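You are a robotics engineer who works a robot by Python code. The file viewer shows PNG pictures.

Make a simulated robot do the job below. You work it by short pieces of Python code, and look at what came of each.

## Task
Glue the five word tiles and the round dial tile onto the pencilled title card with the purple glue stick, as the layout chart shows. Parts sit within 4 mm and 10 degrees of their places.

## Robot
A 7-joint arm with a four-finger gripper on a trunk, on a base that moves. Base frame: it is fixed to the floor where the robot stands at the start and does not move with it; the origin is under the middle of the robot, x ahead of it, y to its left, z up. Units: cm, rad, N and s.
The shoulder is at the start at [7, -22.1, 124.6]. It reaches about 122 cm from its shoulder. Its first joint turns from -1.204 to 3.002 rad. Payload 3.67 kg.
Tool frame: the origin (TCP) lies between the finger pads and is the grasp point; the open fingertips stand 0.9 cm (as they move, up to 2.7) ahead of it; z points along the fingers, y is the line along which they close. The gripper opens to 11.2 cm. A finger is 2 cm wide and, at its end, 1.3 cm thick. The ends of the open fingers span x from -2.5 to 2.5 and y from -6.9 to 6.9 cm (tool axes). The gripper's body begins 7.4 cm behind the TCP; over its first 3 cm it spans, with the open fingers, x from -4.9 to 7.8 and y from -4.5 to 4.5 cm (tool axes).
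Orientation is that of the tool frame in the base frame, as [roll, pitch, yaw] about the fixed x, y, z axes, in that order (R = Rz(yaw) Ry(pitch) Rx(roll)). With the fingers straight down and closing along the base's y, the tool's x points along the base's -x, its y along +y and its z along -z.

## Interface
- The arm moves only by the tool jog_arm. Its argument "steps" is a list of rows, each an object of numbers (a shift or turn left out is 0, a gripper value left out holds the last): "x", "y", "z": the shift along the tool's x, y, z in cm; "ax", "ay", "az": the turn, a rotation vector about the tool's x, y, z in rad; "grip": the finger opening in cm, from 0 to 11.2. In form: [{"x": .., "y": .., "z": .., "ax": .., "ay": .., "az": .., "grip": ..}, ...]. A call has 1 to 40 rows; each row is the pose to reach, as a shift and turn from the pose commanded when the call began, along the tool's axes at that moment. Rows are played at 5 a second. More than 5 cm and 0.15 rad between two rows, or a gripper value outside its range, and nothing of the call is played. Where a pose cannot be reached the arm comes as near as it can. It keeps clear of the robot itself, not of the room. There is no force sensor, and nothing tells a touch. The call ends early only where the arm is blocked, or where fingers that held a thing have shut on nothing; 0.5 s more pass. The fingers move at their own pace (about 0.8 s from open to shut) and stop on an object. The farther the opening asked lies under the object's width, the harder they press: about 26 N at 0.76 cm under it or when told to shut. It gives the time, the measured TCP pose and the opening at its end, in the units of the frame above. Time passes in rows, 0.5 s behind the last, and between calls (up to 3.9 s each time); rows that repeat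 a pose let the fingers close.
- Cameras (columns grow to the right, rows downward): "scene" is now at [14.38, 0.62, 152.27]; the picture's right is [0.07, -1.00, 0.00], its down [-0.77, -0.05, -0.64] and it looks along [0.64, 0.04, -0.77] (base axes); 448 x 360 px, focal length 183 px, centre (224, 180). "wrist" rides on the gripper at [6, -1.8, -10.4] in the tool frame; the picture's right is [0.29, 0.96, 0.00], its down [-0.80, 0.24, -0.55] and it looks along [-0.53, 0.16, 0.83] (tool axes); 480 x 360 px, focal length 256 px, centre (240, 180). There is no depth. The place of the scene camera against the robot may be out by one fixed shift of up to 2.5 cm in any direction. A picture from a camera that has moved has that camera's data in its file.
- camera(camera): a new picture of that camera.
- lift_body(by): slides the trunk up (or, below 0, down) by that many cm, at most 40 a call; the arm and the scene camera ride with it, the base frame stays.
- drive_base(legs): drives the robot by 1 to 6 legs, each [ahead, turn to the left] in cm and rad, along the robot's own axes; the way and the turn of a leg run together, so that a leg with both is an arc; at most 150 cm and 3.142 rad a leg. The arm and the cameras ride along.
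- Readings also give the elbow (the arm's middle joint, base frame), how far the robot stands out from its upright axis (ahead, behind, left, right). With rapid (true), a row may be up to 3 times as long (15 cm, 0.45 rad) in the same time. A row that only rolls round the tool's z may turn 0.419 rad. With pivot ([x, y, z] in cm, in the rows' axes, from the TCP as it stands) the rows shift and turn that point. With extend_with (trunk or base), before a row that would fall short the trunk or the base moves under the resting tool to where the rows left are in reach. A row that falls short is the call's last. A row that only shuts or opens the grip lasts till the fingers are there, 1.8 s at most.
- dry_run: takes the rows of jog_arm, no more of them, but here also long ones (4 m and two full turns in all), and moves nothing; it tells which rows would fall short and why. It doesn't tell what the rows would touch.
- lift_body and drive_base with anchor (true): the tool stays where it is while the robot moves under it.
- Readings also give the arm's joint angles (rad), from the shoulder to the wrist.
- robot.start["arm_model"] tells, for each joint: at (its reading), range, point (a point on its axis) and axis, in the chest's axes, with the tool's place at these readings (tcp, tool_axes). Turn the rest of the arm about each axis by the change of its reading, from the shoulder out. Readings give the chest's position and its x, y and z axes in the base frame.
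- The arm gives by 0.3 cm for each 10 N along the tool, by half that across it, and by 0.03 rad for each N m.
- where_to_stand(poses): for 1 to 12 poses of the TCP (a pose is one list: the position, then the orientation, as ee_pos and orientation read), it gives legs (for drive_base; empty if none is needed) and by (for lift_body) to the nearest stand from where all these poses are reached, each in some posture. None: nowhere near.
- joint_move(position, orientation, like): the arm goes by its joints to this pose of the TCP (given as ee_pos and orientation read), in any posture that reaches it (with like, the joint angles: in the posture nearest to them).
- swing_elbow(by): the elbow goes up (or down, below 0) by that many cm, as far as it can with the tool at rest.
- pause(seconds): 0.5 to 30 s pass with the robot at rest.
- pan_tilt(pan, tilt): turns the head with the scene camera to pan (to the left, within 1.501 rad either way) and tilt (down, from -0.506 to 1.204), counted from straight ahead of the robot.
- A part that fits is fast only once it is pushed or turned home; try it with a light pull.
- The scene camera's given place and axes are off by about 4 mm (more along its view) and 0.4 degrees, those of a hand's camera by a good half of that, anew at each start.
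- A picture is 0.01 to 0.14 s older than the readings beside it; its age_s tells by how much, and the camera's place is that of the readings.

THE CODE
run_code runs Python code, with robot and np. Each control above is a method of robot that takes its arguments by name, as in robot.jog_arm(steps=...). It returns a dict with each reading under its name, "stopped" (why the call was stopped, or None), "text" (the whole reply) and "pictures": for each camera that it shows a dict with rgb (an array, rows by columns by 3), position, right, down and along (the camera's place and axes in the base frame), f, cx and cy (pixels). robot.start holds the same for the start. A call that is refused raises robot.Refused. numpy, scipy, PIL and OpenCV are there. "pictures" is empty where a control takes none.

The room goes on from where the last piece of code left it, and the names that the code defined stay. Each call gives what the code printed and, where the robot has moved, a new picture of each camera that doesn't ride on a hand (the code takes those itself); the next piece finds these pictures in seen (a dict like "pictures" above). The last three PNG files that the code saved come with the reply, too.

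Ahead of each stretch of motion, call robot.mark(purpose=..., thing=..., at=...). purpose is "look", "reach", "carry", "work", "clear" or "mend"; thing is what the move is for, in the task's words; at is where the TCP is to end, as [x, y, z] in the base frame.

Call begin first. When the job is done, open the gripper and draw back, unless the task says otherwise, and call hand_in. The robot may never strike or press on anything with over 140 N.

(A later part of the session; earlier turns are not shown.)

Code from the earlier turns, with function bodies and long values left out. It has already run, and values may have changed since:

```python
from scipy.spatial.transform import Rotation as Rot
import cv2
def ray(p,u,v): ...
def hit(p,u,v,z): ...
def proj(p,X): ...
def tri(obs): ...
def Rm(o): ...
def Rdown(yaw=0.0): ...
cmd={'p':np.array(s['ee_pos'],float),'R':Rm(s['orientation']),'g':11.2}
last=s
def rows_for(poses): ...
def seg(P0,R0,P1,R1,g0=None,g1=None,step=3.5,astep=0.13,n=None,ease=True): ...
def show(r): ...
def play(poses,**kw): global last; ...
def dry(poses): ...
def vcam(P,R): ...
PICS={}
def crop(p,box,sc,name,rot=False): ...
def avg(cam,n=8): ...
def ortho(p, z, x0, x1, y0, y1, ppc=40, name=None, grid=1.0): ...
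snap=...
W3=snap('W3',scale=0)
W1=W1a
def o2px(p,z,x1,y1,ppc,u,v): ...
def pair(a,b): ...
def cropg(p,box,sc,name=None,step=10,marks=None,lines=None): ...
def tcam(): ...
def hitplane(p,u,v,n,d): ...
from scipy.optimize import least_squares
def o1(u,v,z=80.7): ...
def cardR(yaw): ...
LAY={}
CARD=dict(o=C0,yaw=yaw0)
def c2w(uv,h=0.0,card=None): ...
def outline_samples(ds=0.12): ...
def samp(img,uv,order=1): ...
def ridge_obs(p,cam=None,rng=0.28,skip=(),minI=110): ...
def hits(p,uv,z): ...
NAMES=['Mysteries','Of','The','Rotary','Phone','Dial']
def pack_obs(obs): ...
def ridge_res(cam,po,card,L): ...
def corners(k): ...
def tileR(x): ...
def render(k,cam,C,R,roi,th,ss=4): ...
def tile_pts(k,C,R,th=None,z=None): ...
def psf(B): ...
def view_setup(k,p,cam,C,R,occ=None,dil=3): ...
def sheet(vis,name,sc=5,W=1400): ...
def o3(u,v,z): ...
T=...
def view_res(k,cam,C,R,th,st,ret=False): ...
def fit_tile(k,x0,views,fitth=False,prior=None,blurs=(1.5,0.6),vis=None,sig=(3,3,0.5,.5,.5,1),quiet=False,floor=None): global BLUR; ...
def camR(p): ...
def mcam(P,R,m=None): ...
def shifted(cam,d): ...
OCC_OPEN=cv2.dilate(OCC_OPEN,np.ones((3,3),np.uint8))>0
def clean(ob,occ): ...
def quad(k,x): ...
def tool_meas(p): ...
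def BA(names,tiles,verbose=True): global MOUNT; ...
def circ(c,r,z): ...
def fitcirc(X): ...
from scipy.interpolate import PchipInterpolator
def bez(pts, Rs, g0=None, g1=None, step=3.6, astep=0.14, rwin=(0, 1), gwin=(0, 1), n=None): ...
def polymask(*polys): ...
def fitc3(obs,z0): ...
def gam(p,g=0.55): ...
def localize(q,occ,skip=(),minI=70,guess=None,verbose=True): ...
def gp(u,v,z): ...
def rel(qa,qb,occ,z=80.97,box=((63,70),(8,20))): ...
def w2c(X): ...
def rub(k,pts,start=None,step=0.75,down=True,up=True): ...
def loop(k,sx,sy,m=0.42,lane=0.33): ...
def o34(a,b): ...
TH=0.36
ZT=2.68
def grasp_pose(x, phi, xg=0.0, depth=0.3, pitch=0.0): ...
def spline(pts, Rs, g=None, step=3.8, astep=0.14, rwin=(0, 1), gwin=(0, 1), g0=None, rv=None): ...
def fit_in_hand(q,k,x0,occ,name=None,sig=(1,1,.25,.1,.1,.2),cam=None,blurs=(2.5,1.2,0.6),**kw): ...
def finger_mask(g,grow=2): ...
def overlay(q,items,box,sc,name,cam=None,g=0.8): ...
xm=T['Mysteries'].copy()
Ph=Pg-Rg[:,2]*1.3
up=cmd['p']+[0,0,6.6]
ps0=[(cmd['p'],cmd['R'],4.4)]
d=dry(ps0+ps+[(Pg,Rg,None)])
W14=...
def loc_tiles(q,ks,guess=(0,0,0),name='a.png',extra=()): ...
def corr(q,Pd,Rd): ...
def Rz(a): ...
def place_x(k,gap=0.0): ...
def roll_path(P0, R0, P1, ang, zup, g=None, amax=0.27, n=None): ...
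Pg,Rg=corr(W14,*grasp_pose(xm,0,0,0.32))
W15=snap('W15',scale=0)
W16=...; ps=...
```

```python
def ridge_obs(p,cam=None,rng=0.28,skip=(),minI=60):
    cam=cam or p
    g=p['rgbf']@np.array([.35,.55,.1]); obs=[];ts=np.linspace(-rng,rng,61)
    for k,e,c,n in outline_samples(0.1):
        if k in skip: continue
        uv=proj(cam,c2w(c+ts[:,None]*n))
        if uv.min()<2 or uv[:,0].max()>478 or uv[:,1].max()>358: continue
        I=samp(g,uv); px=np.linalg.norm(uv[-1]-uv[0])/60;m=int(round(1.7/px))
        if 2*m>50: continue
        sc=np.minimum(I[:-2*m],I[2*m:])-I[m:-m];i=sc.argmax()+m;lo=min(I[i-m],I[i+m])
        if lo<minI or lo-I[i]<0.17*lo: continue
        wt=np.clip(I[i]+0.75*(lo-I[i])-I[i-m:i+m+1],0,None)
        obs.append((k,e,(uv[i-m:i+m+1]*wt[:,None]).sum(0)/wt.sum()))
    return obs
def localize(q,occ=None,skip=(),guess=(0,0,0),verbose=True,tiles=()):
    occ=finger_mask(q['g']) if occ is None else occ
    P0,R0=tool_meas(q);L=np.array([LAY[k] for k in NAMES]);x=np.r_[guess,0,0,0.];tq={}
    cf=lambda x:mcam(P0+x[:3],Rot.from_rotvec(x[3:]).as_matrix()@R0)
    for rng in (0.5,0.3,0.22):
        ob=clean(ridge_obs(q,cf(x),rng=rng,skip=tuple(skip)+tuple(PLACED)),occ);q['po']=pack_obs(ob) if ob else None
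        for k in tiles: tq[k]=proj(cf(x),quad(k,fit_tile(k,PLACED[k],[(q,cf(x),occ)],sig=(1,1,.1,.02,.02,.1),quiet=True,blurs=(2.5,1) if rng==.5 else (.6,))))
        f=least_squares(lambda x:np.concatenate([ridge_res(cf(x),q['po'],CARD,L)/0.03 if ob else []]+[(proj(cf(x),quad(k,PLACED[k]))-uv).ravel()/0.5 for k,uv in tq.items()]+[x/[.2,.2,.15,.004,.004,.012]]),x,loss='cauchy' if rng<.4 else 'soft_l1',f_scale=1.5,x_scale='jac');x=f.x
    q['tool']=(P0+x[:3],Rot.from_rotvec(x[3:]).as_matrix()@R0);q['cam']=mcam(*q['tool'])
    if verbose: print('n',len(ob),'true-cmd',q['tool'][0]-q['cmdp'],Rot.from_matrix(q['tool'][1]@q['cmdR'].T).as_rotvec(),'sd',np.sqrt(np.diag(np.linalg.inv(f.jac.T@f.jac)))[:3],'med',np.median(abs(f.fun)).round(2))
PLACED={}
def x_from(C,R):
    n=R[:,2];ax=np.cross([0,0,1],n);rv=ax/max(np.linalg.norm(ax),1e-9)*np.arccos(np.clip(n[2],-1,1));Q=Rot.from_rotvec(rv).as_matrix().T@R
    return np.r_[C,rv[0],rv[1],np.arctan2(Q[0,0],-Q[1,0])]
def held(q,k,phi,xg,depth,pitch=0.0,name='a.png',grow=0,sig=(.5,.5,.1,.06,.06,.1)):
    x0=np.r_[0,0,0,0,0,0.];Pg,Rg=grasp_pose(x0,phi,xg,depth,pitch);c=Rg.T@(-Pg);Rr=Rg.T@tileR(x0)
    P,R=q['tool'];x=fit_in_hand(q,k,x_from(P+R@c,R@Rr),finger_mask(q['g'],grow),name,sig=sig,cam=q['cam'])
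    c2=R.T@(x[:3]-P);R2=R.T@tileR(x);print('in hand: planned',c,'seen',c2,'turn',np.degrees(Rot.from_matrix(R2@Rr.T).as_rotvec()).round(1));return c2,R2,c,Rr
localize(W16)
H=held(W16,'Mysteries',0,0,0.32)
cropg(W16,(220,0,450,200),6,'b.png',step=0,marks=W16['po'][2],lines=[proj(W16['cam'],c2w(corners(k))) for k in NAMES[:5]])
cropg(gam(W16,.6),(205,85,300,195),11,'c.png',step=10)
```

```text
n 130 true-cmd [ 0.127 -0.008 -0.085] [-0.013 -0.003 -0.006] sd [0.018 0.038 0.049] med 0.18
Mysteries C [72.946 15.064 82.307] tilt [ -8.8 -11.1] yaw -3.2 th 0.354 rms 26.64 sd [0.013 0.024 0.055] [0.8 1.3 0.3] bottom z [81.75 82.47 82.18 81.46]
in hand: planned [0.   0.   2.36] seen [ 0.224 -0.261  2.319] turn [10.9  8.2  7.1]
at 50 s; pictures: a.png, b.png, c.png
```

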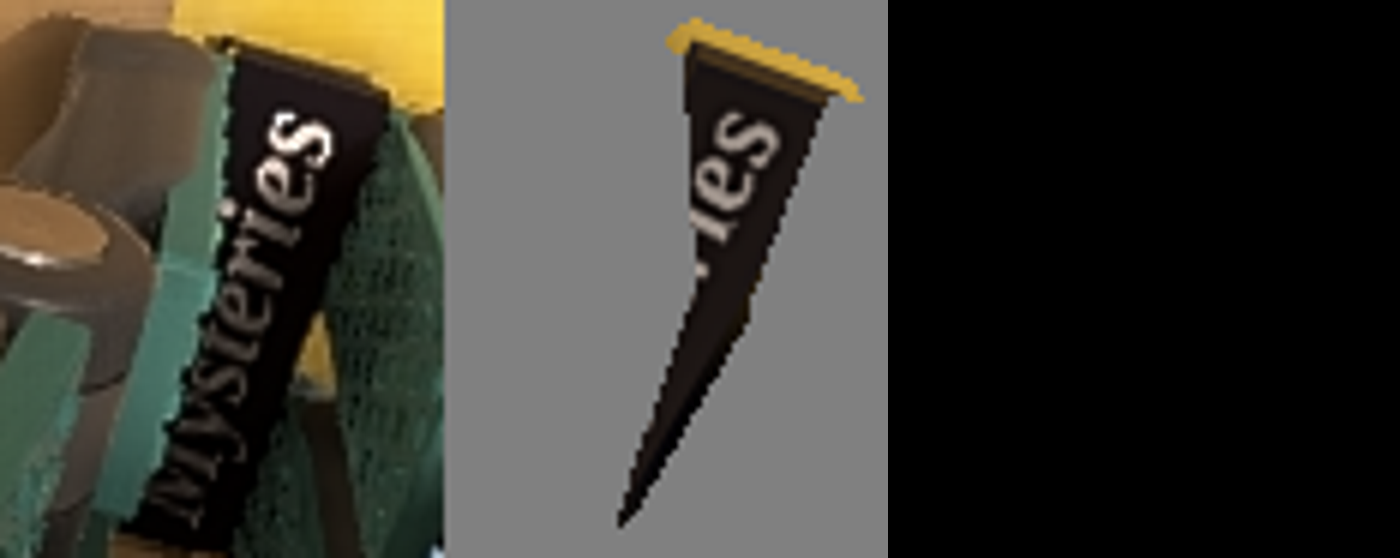

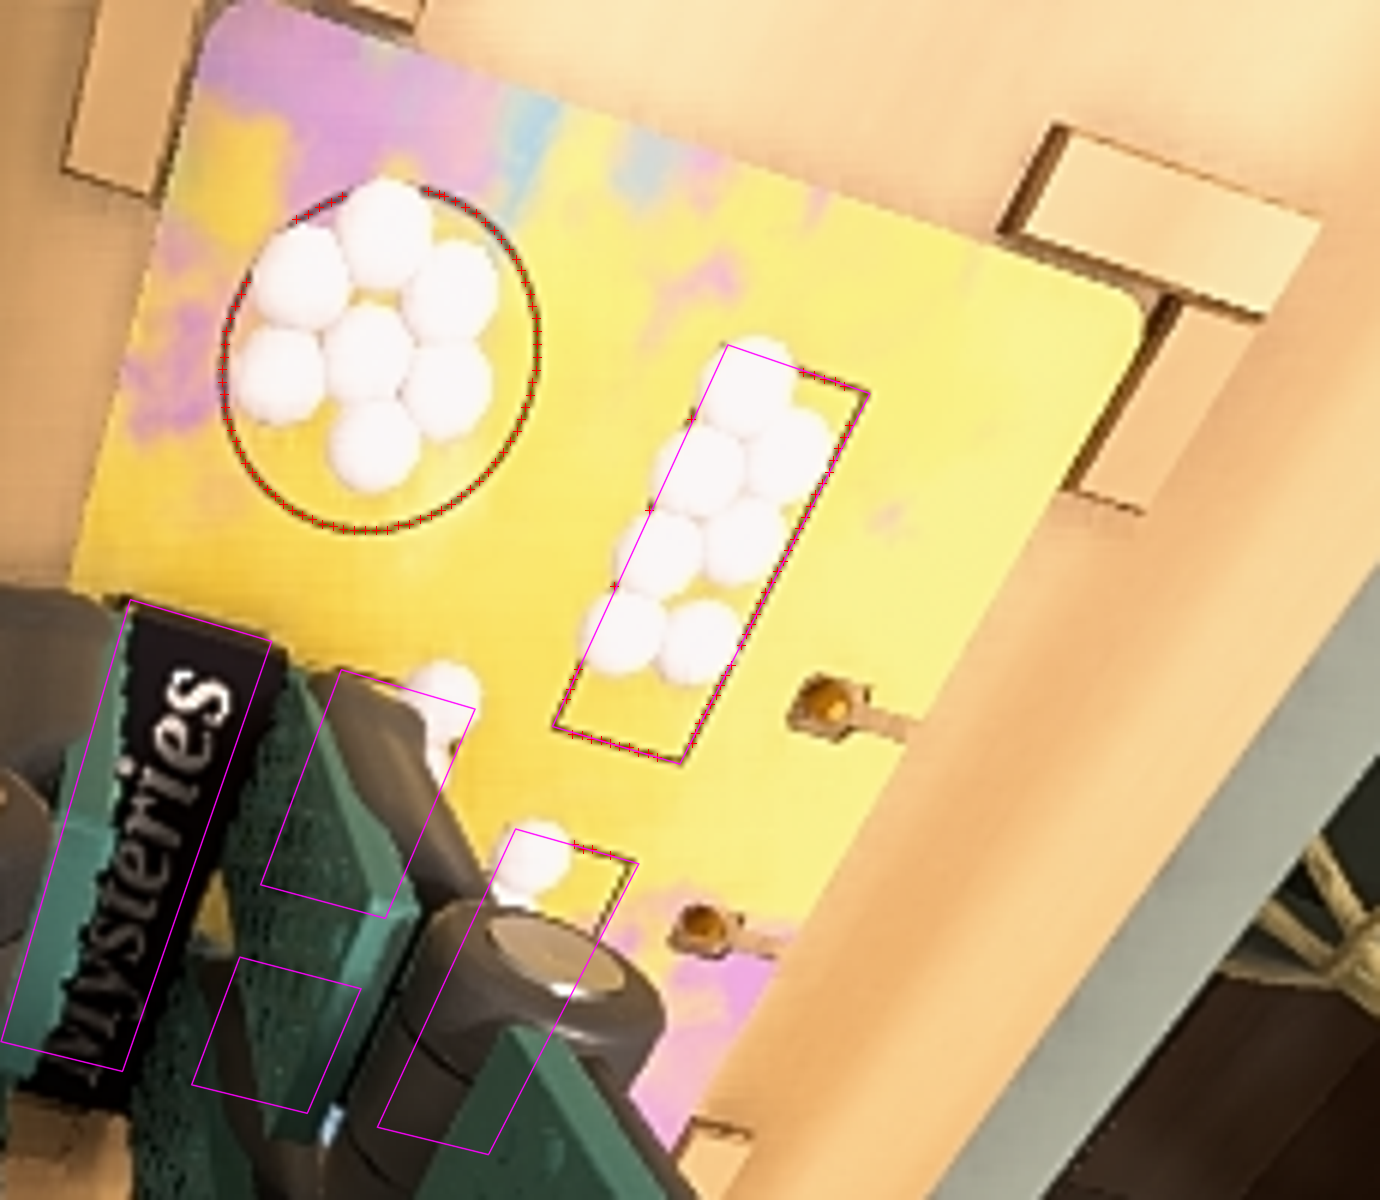

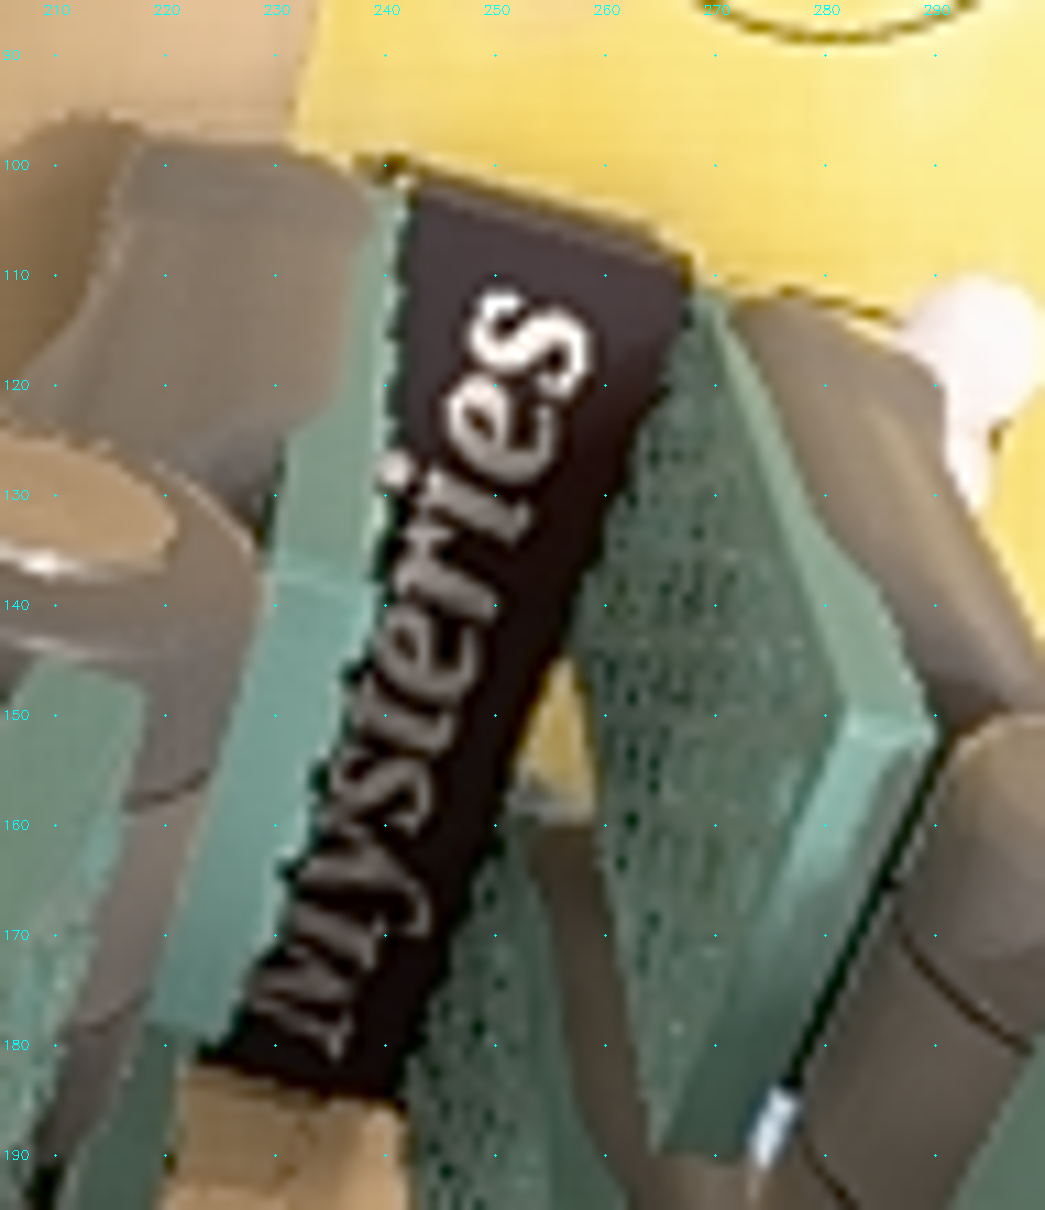

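```python
tc=mcam([0,0,0],np.eye(3))
for uv in [(268.0,111),(264,121),(257,141),(254,148),(250.5,160),(241.7,185)]: print(uv,hitplane(tc,*uv,[0,1,0],0.71),hitplane(tc,*uv,[0,0,1],2.36))
print(hitplane(tc,255,104.8,[0,0,1],2.72),hitplane(tc,232,183.5,[0,0,1],2.36))
def show_held(q,k,phi,xg,depth,pitch=0.0,box=(190,80,320,200),sc=9,name='a.png',d=(0,0,0)):
    x0=np.zeros(6);Pg,Rg=grasp_pose(x0,phi,xg,depth,pitch);c=Rg.T@(-Pg)+d;Rr=Rg.T@tileR(x0)
    cropg(gam(q,.65),box,sc,name,step=10,lines=[proj(tc,a) for a in tile_pts(k,c,Rr)])
show_held(W16,'Mysteries',0,0,0.32)
```

```text
(268.0, 111) [2.531 0.71  2.53 ] [2.58  0.676 2.36 ]
(264, 121) [1.928 0.71  2.618] [2.014 0.658 2.36 ]
(257, 141) [0.743 0.71  2.537] [0.817 0.674 2.36 ]
(254, 148) [0.227 0.71  2.657] [0.363 0.651 2.36 ]
(250.5, 160) [-0.452  0.71   2.412] [-0.425  0.699  2.36 ]
(241.7, 185) [-2.216  0.71   2.304] [-2.253  0.721  2.36 ]
[ 2.592 -0.018  2.72 ] [-2.317  0.118  2.36 ]
at 50 s; pictures: a.png
```

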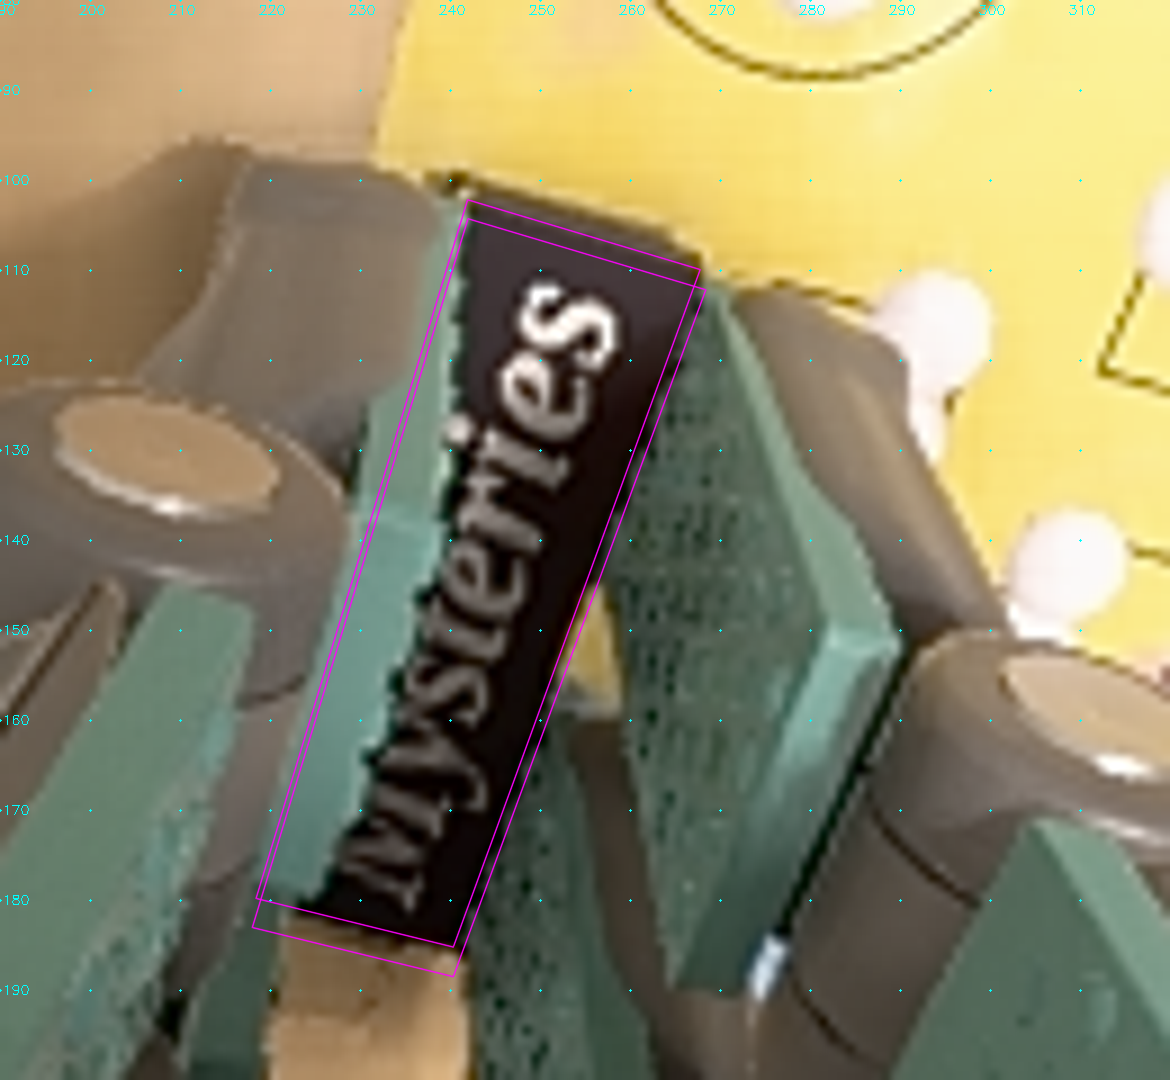

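```python
Pp,Rp=corr(W16,*grasp_pose(place_x('Mysteries',-0.03),0,0.12,0.29))
play([(cmd['p']+(Pp-cmd['p'])*[1,1,.4],Rp,None),(Pp+[0,0,.2],Rp,None),(Pp,Rp,None),(Pp,Rp,None),(Pp,Rp,2.2)])
W17=snap('W17',scale=0,n=12);W17['contact']=True
localize(W17)
def show_place(q,name='a.png',box=(190,40,390,220),sc=6.5):
    a=np.linspace(0,2*np.pi,40,endpoint=False);L=[]
    for k in NAMES:
        c=corners(k) if k!='Dial' else LAY[k][:2]+LAY[k][2]/2*np.c_[np.cos(a),np.sin(a)]
        L.append(proj(q['cam'],c2w(c,TH if (k in PLACED or k==CUR) else 0)))
    cropg(gam(q,.7),box,sc,name,step=20,lines=L)
CUR='Mysteries';show_place(W17)
```

```text
t 51.1 pos [72.45, 15.44, 84.1] ori [-3.141, 0.02, -1.492] grip 2.19 stopped None
 joints [1.695, 0.113, 1.031, 1.52, -1.395, -1.038, -0.323] elbow [59.05, -24.74, 129.35] chest [-0.17, -0.03, 124.6]
 meas-cmd [-0.052 -0.046  0.306] [ 0.007 -0.002 -0.002]
n 146 true-cmd [0.098 0.008 0.185] [-0.009 -0.006 -0.007] sd [0.015 0.029 0.044] med 0.16
at 51 s; pictures: scene, a.png
```

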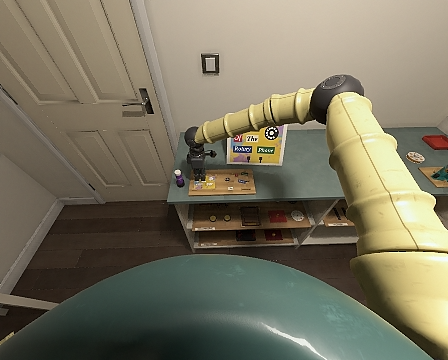

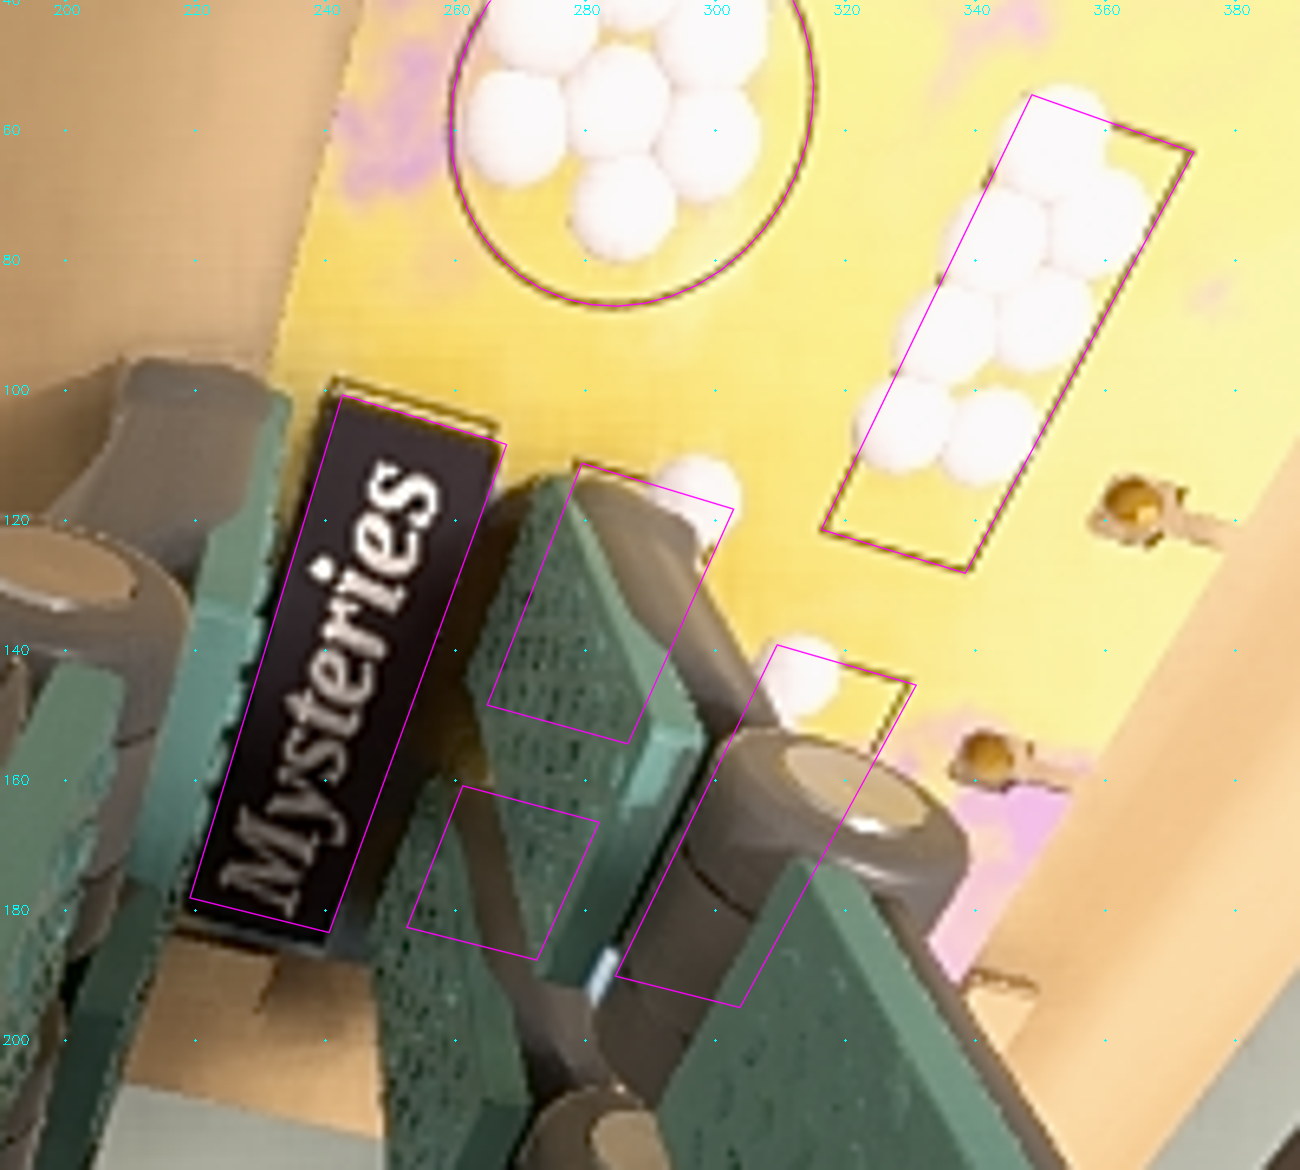

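```python
PLACED['Mysteries']=place_x('Mysteries')
Pc=cmd['p'].copy();Rc=Rot.from_rotvec([-0.005,0,0]).as_matrix()@cmd['R']
def Z(P,z): return np.r_[P[:2],z]
robot.mark(purpose='work',thing='press the word tile Mysteries on',at=Z(Pc,83.82).tolist())
play([(Z(Pc,84.75),Rc,None),(Z(Pc,85.0),Rc,0.2),(Z(Pc,84.9),Rc,0.2),(Z(Pc,84.7),Rc,0.2),(Z(Pc,84.25),Rc,None)]+[(Z(Pc,83.82),Rc,None)]*8)
W18=snap('W18',scale=0,n=12);W18['contact']=True
localize(W18);print(W18['tool'][0]);show_place(W18)
```

```text
t 53.7 pos [72.45, 15.67, 84.21] ori [-3.139, 0.008, -1.493] grip 0.01 stopped None
 joints [1.698, 0.108, 1.031, 1.517, -1.393, -1.051, -0.321] elbow [58.94, -24.42, 129.11] chest [0.05, -0.15, 124.55]
 meas-cmd [-0.052  0.184  0.39 ] [-0.    -0.005 -0.003]
n 148 true-cmd [0.168 0.007 0.319] [-0.002 -0.005 -0.006] sd [0.015 0.014 0.031] med 0.16
[72.67  15.492 84.139]
at 54 s; pictures: scene, a.png
```

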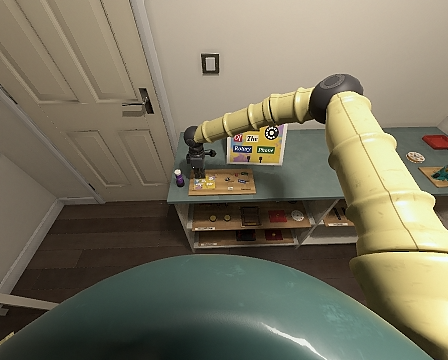

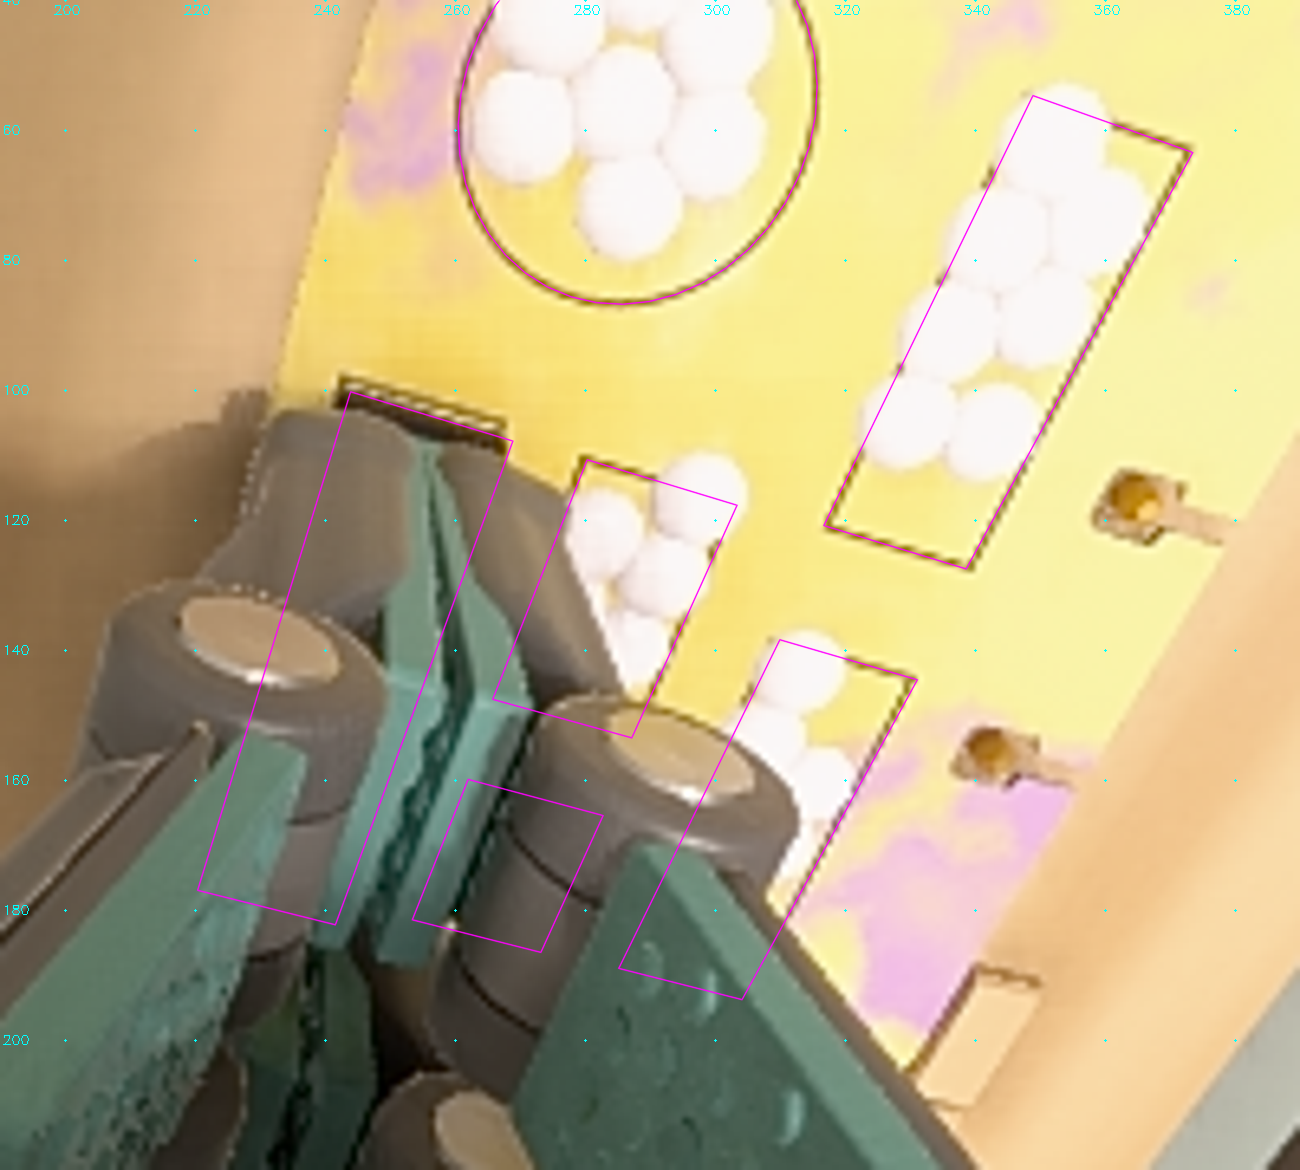

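```python
print(hitplane(tc,255.6,108.0,[1,0,0],2.47),hitplane(tc,274,113.3,[1,0,0],2.47))
ZT=2.88;TH=0.37
GR={'The':dict(phi=-np.pi/2,xg=-1.6,depth=0.45,pitch=0.10)}
k='The';Pg,Rg=grasp_pose(np.r_[T[k][:3],0,0,T[k][5]],**GR[k]);Ph=Pg-Rg[:,2]*1.3
ps=[(cmd['p']+[0,0,.9],cmd['R'],None)];P0=ps[0][0]
ps+=spline([P0,P0+[-.1,-.3,1.3],(P0+Ph)/2+[0,0,2.3],Ph+[0.1,.4,1],Ph],[cmd['R'],Rg],g=3.8,rwin=(.03,.97),gwin=(.05,1),astep=0.145)
d=dry(ps+[(Pg,Rg,None)]);print(len(ps))
if 'every row' in d['text']:
    robot.mark(purpose='reach',thing='word tile The',at=Pg.tolist())
    play(ps)
    W19=snap('W19',scale=2.8,n=12)
    loc_tiles(W19,['The','Dial'],name='b.png')
    overlay(W19,[(k,T[k]) for k in NAMES[1:]]+[('Mysteries',PLACED['Mysteries'])],(150,60,480,260),4.2,'a.png',cam=W19['cam'])
```

```text
[2.47  0.051 2.617] [2.47  1.083 2.653]
every row is in reach
14
t 57.0 pos [64.93, -0.05, 85.64] ori [3.136, -0.101, -3.055] grip 3.81 stopped None
 joints [1.871, 0.326, 0.841, 1.845, -1.299, -0.93, 1.197] elbow [55.62, -35.99, 137.33] chest [0.06, 0.03, 124.51]
 meas-cmd [ 0.048 -0.006 -0.166] [0.005 0.001 0.001]
The C [66.057  0.057 81.913] tilt [-0.2  0.5] yaw 5.1 th 0.37 rms 15.34 sd [0.021 0.009 0.049] [0.9 0.8 0.4] bottom z [81.53 81.54 81.55 81.55]
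Dial C [72.028  1.838 81.665] tilt [-9.9 21.5] yaw 83.2 th 0.373 rms 6.11 sd [0.028 0.012 0.035] [0.3 0.3 0.3] bottom z [80.772 81.875]
true-cmd [-0.015 -0.04  -0.177] [ 0.003  0.004 -0.003] sd [0.032 0.026 0.081] rms 0.35
at 57 s; pictures: scene, W19.png, b.png, a.png
```

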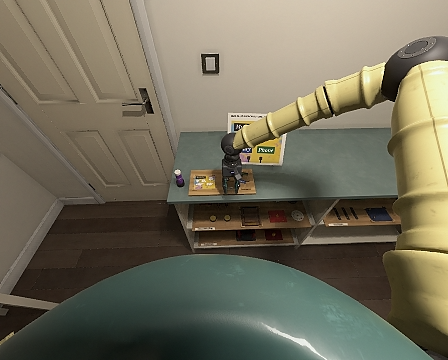

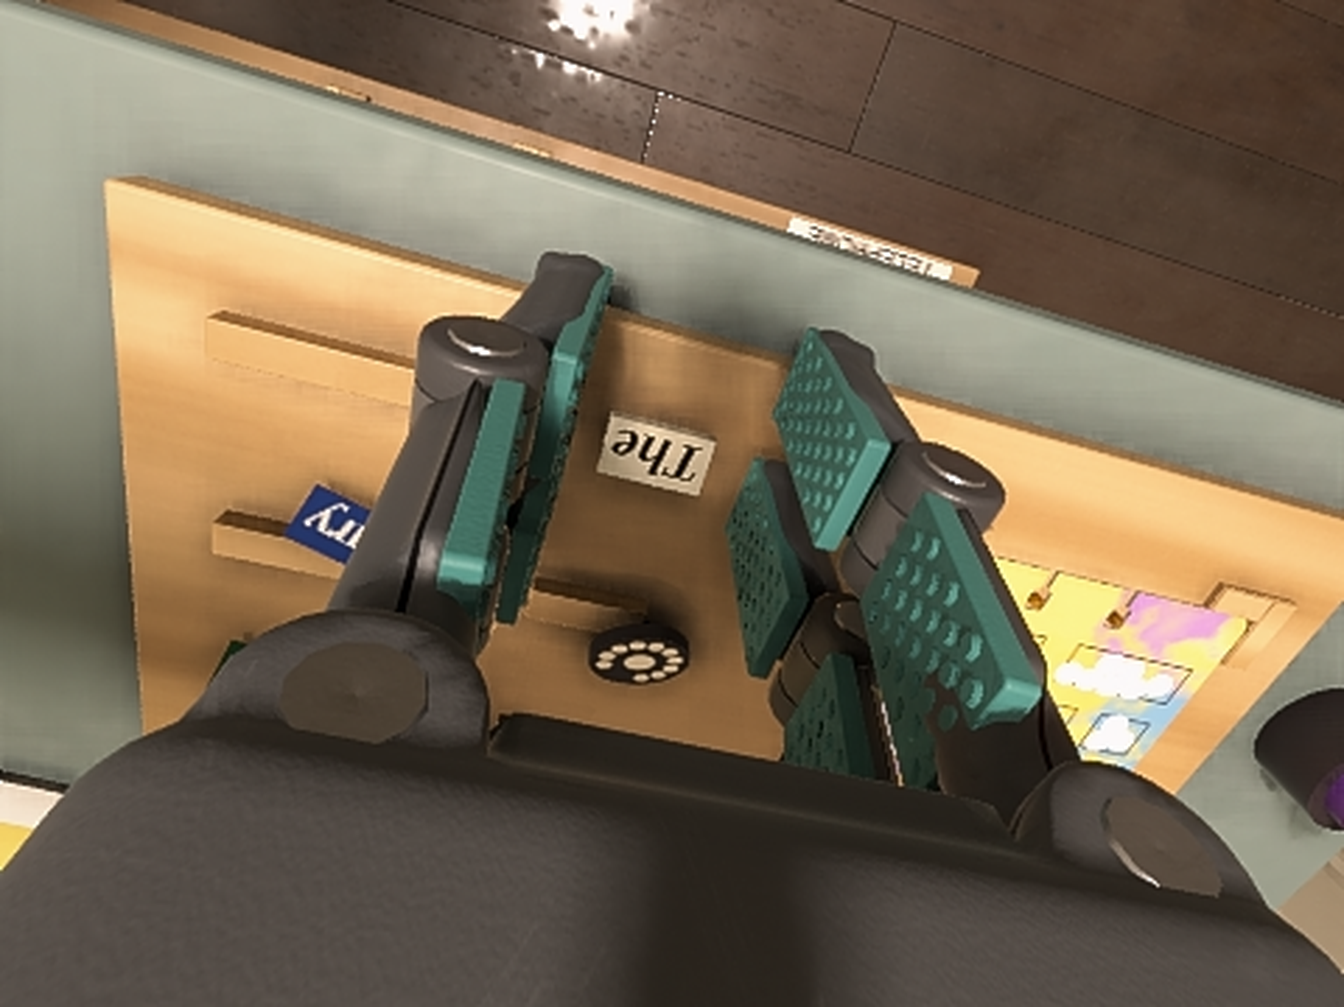

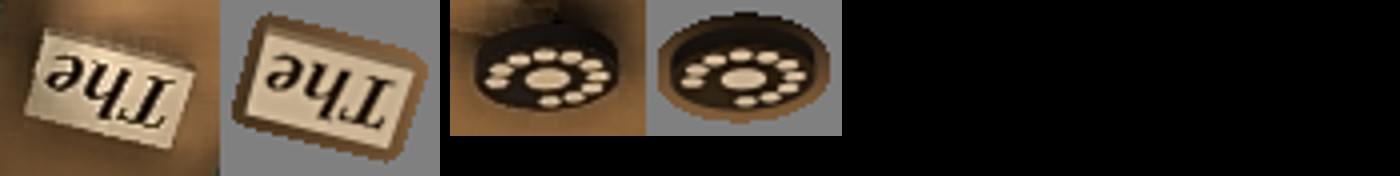

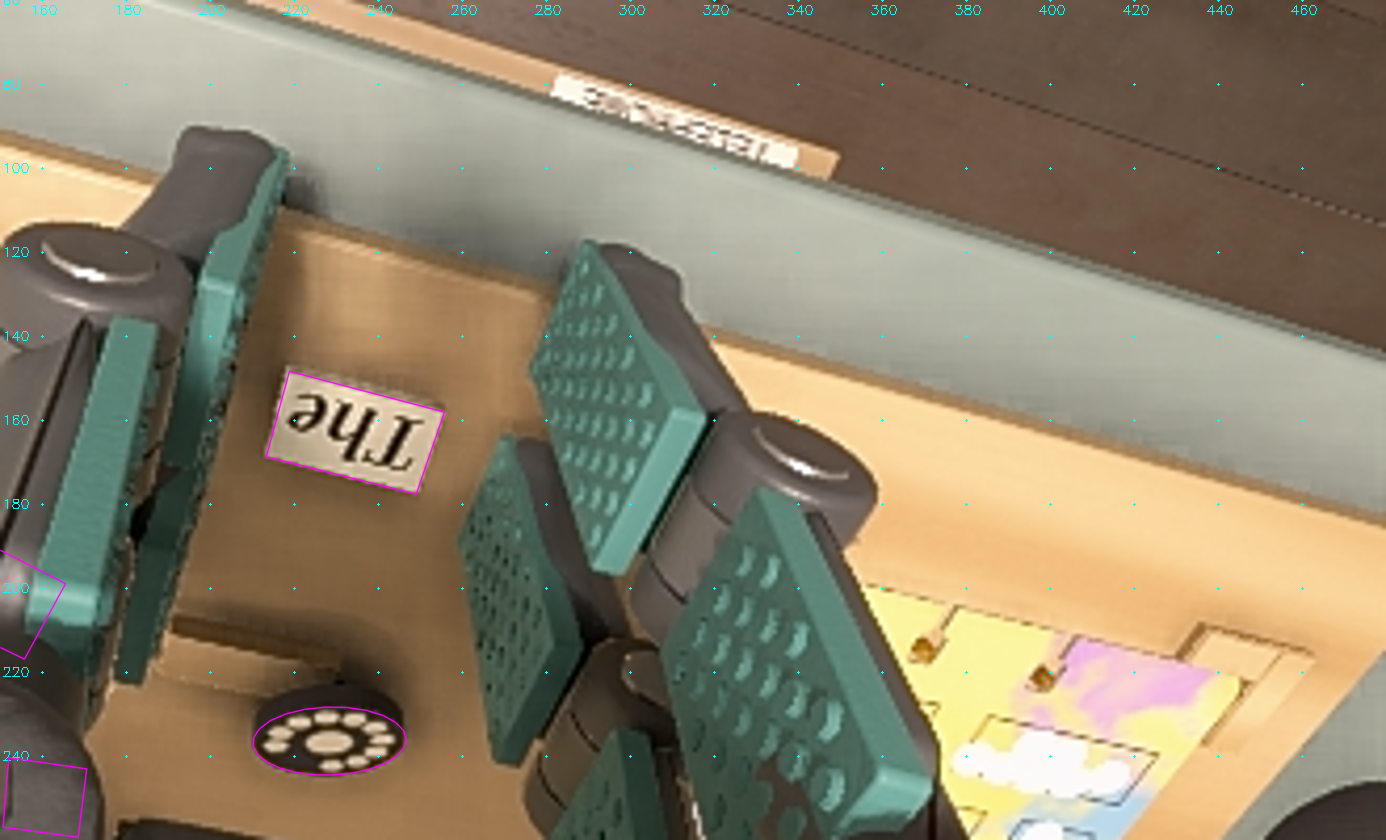

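```python
PIN=[tri([(W1['cam'],*o2px(W1,84.5,80,30,32,*a)),(W3['cam'],*o2px(W3,84.5,80,12,55,*b))])[0] for a,b in (((571,436),(146,738)),((501,441),(29,747)))]
print(PIN)
loc_tiles(W19,['The','Dial','Rotary'],guess=(0,0,-.1),name=None,extra=[(PIN[0],np.array([150+923/4.2,60+650/4.2])),(PIN[1],np.array([150+1044/4.2,60+679/4.2]))])
k='The';Pg,Rg=corr(W19,*grasp_pose(np.r_[T[k][:3],0,0,T[k][5]],**GR[k]))
play([(cmd['p']+(Pg-cmd['p'])*.55,Rg,3.5),(Pg,Rg,3.2),(Pg,Rg,3.2),(Pg,Rg,1.95),(Pg,Rg,1.95)])
W20=snap('W20',scale=0)
show_held(W20,k,**GR[k],box=(190,100,320,220),name='a.png')
if last['grip_width']>2.1:
    Pp,Rp=grasp_pose(place_x(k,1.2),**GR[k])
    ps=spline([Pg,Pg+[0,0,1.2],(Pg+Pp)/2+[0,0,2.2],Pp+[0,-.5,.9],Pp],[Rg,Rp],step=3)
    robot.mark(purpose='carry',thing='word tile The',at=(Pp-[0,0,1]).tolist())
    play(ps)
    W21=snap('W21',scale=2.8,n=16);localize(W21)
    show_held(W21,k,**GR[k],box=(190,100,320,220),name='b.png')
```

```text
[array([66.842, 11.498, 81.029]), array([66.668, 13.996, 81.025])]
The C [66.103  0.069 81.871] tilt [-0.5  0.3] yaw 5.3 th 0.37 rms 15.36 sd [0.021 0.008 0.049] [0.9 0.8 0.4] bottom z [81.49 81.51 81.52 81.5 ]
Dial C [72.071  1.869 81.637] tilt [-10.2  21.2] yaw 83.4 th 0.374 rms 6.27 sd [0.029 0.012 0.036] [0.3 0.3 0.3] bottom z [80.745 81.843]
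Rotary C [70.807 -5.431 81.569] tilt [-10.6 -45.2] yaw -13.1 th 0.37 rms 0.0 sd [1.   1.   0.15] [2.9 2.9 5.7] bottom z [81.83 81.84 80.8  80.79]
true-cmd [ 0.005 -0.026 -0.207] [ 0.     0.001 -0.001] sd [0.023 0.021 0.036] rms 0.62
t 58.4 pos [64.91, 0.05, 84.74] ori [3.141, -0.096, -3.055] grip 2.39 stopped None
 joints [1.859, 0.319, 0.834, 1.841, -1.319, -0.922, 1.211] elbow [55.82, -35.81, 136.55] chest [0.04, 0.04, 124.51]
 meas-cmd [0.162 0.079 0.021] [ 0.001 -0.003  0.   ]
t 60.3 pos [69.27, 14.03, 85.06] ori [-3.139, -0.099, -3.064] grip 2.39 stopped None
 joints [1.782, 0.091, 0.937, 1.567, -1.203, -1.009, 1.19] elbow [58.38, -23.96, 133.92] chest [0.05, 0.02, 124.51]
 meas-cmd [-0.065  0.175 -0.074] [-0.002 -0.001  0.003]
n 51 true-cmd [-0.099  0.129 -0.004] [ 0.    -0.002  0.004] sd [0.022 0.022 0.047] med 0.41
at 60 s; pictures: scene, a.png, W21.png, b.png
```

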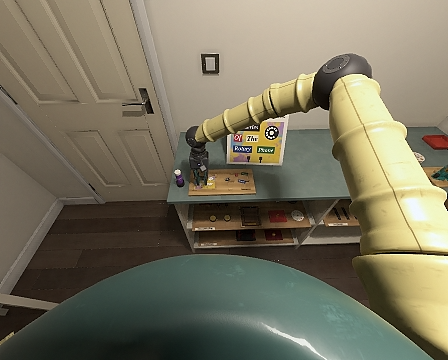

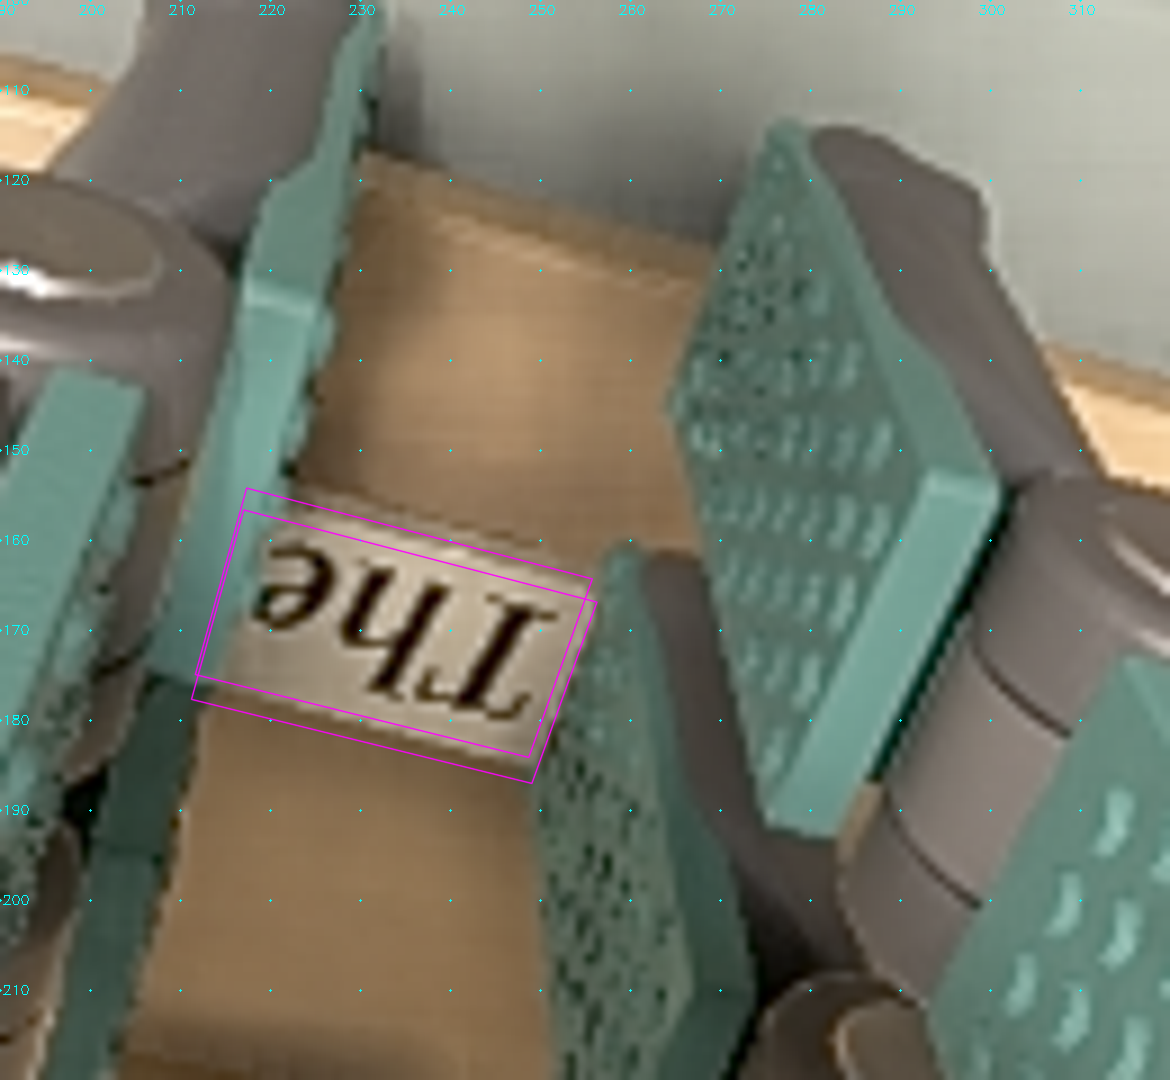

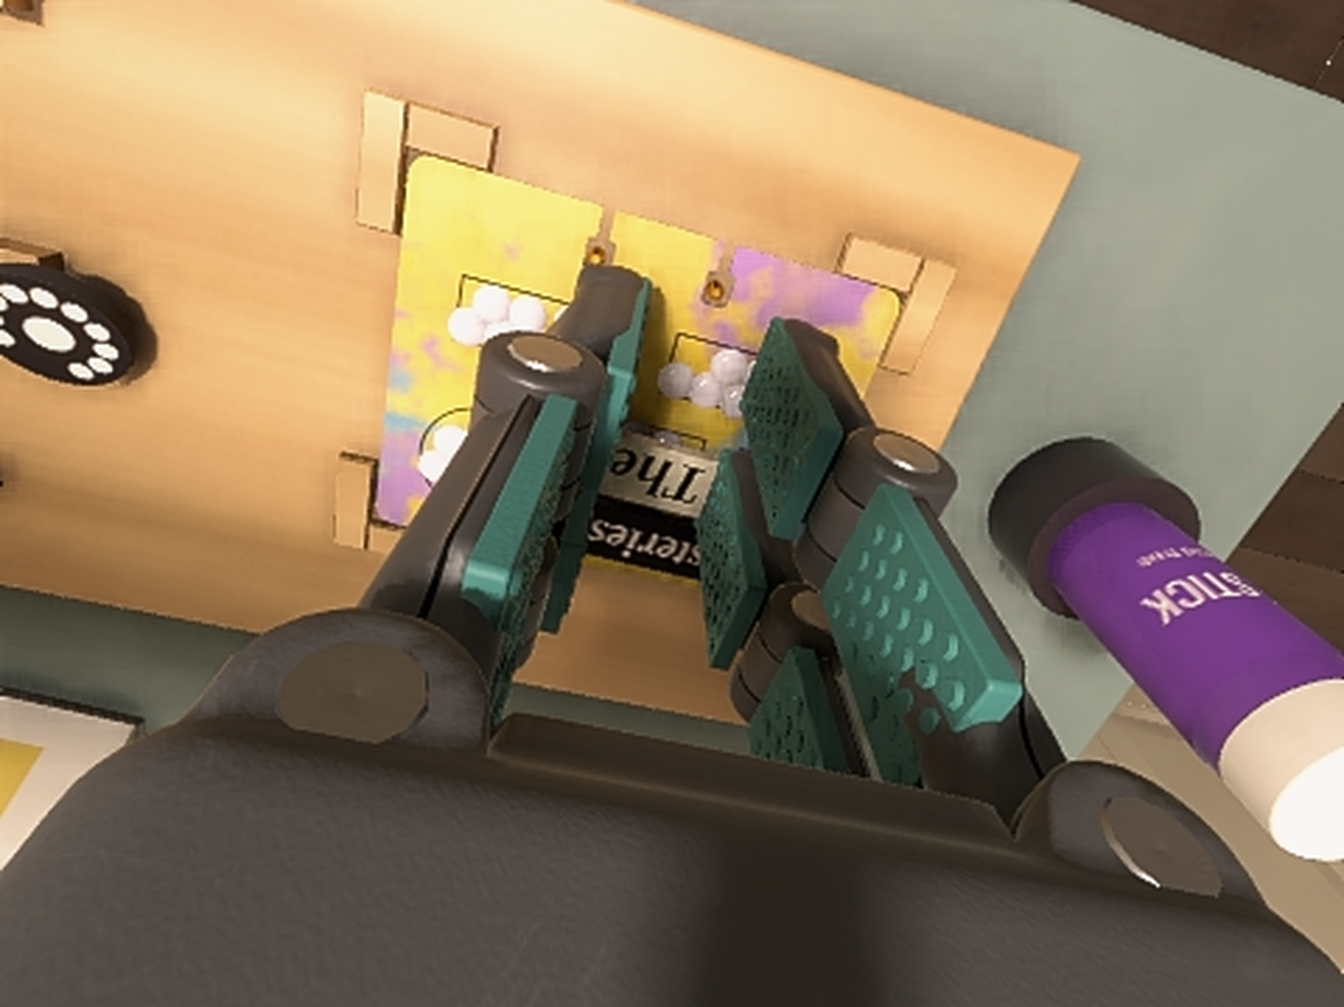

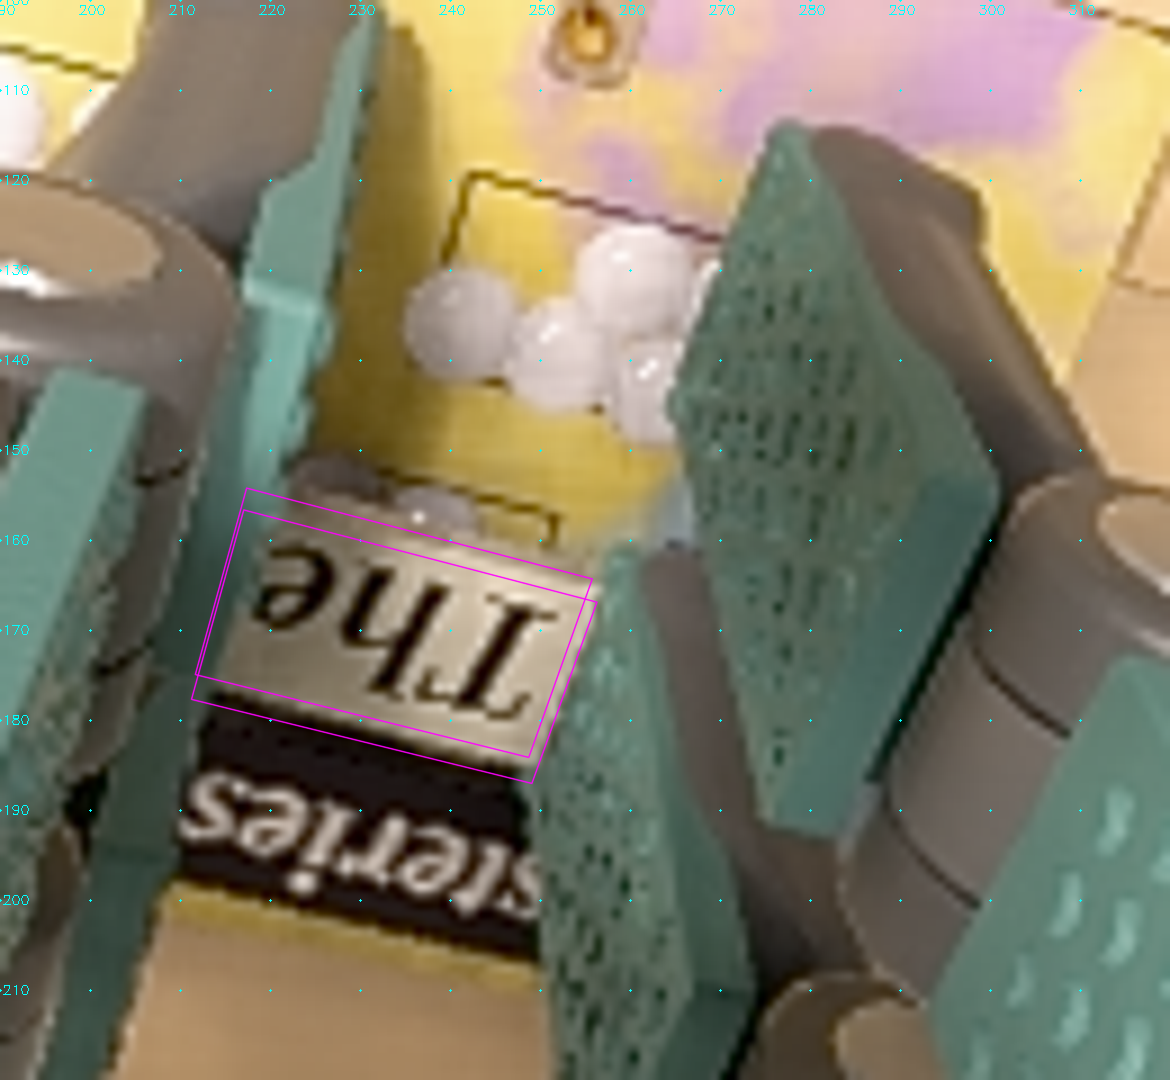

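```python
k=CUR='The';G=dict(GR[k]);G['depth']=0.29
Pp,Rp=corr(W21,*grasp_pose(place_x(k,-0.05),**G))
play([(cmd['p']+(Pp-cmd['p'])*[1,1,.4],Rp,None),(Pp+[0,0,.2],Rp,None),(Pp,Rp,None),(Pp,Rp,None),(Pp,Rp,3.1)])
W22=snap('W22',scale=0,n=12);W22['contact']=True
localize(W22);show_place(W22,box=(150,70,340,230),sc=7)
def check(q,k,name=None):
    x=fit_in_hand(q,k,place_x(k),finger_mask(q['g'],0),name,sig=(.6,.6,.01,.01,.01,.3),cam=q['cam'],quiet=True)
    print(k,'off (u,v) cm',(w2c(x[:3])[:2]-LAY[k][:2]).round(2),'turn deg',np.degrees(x[5]-CARD['yaw']).round(1));return x
check(W22,k,'b.png')
```

```text
t 61.7 pos [69.44, 13.7, 84.33] ori [-3.141, -0.099, -3.076] grip 2.95 stopped None
 joints [1.775, 0.089, 0.925, 1.562, -1.204, -0.993, 1.196] elbow [58.26, -23.66, 132.99] chest [-0.05, -0.06, 124.58]
 meas-cmd [ 0.006 -0.026  0.282] [-0.    -0.003 -0.006]
n 46 true-cmd [-0.106 -0.078  0.273] [ 0.001 -0.005 -0.102] sd [0.038 0.032 0.095] med 0.85
The off (u,v) cm [-0.81  0.25] turn deg -6.5
at 62 s; pictures: scene, a.png, b.png
```

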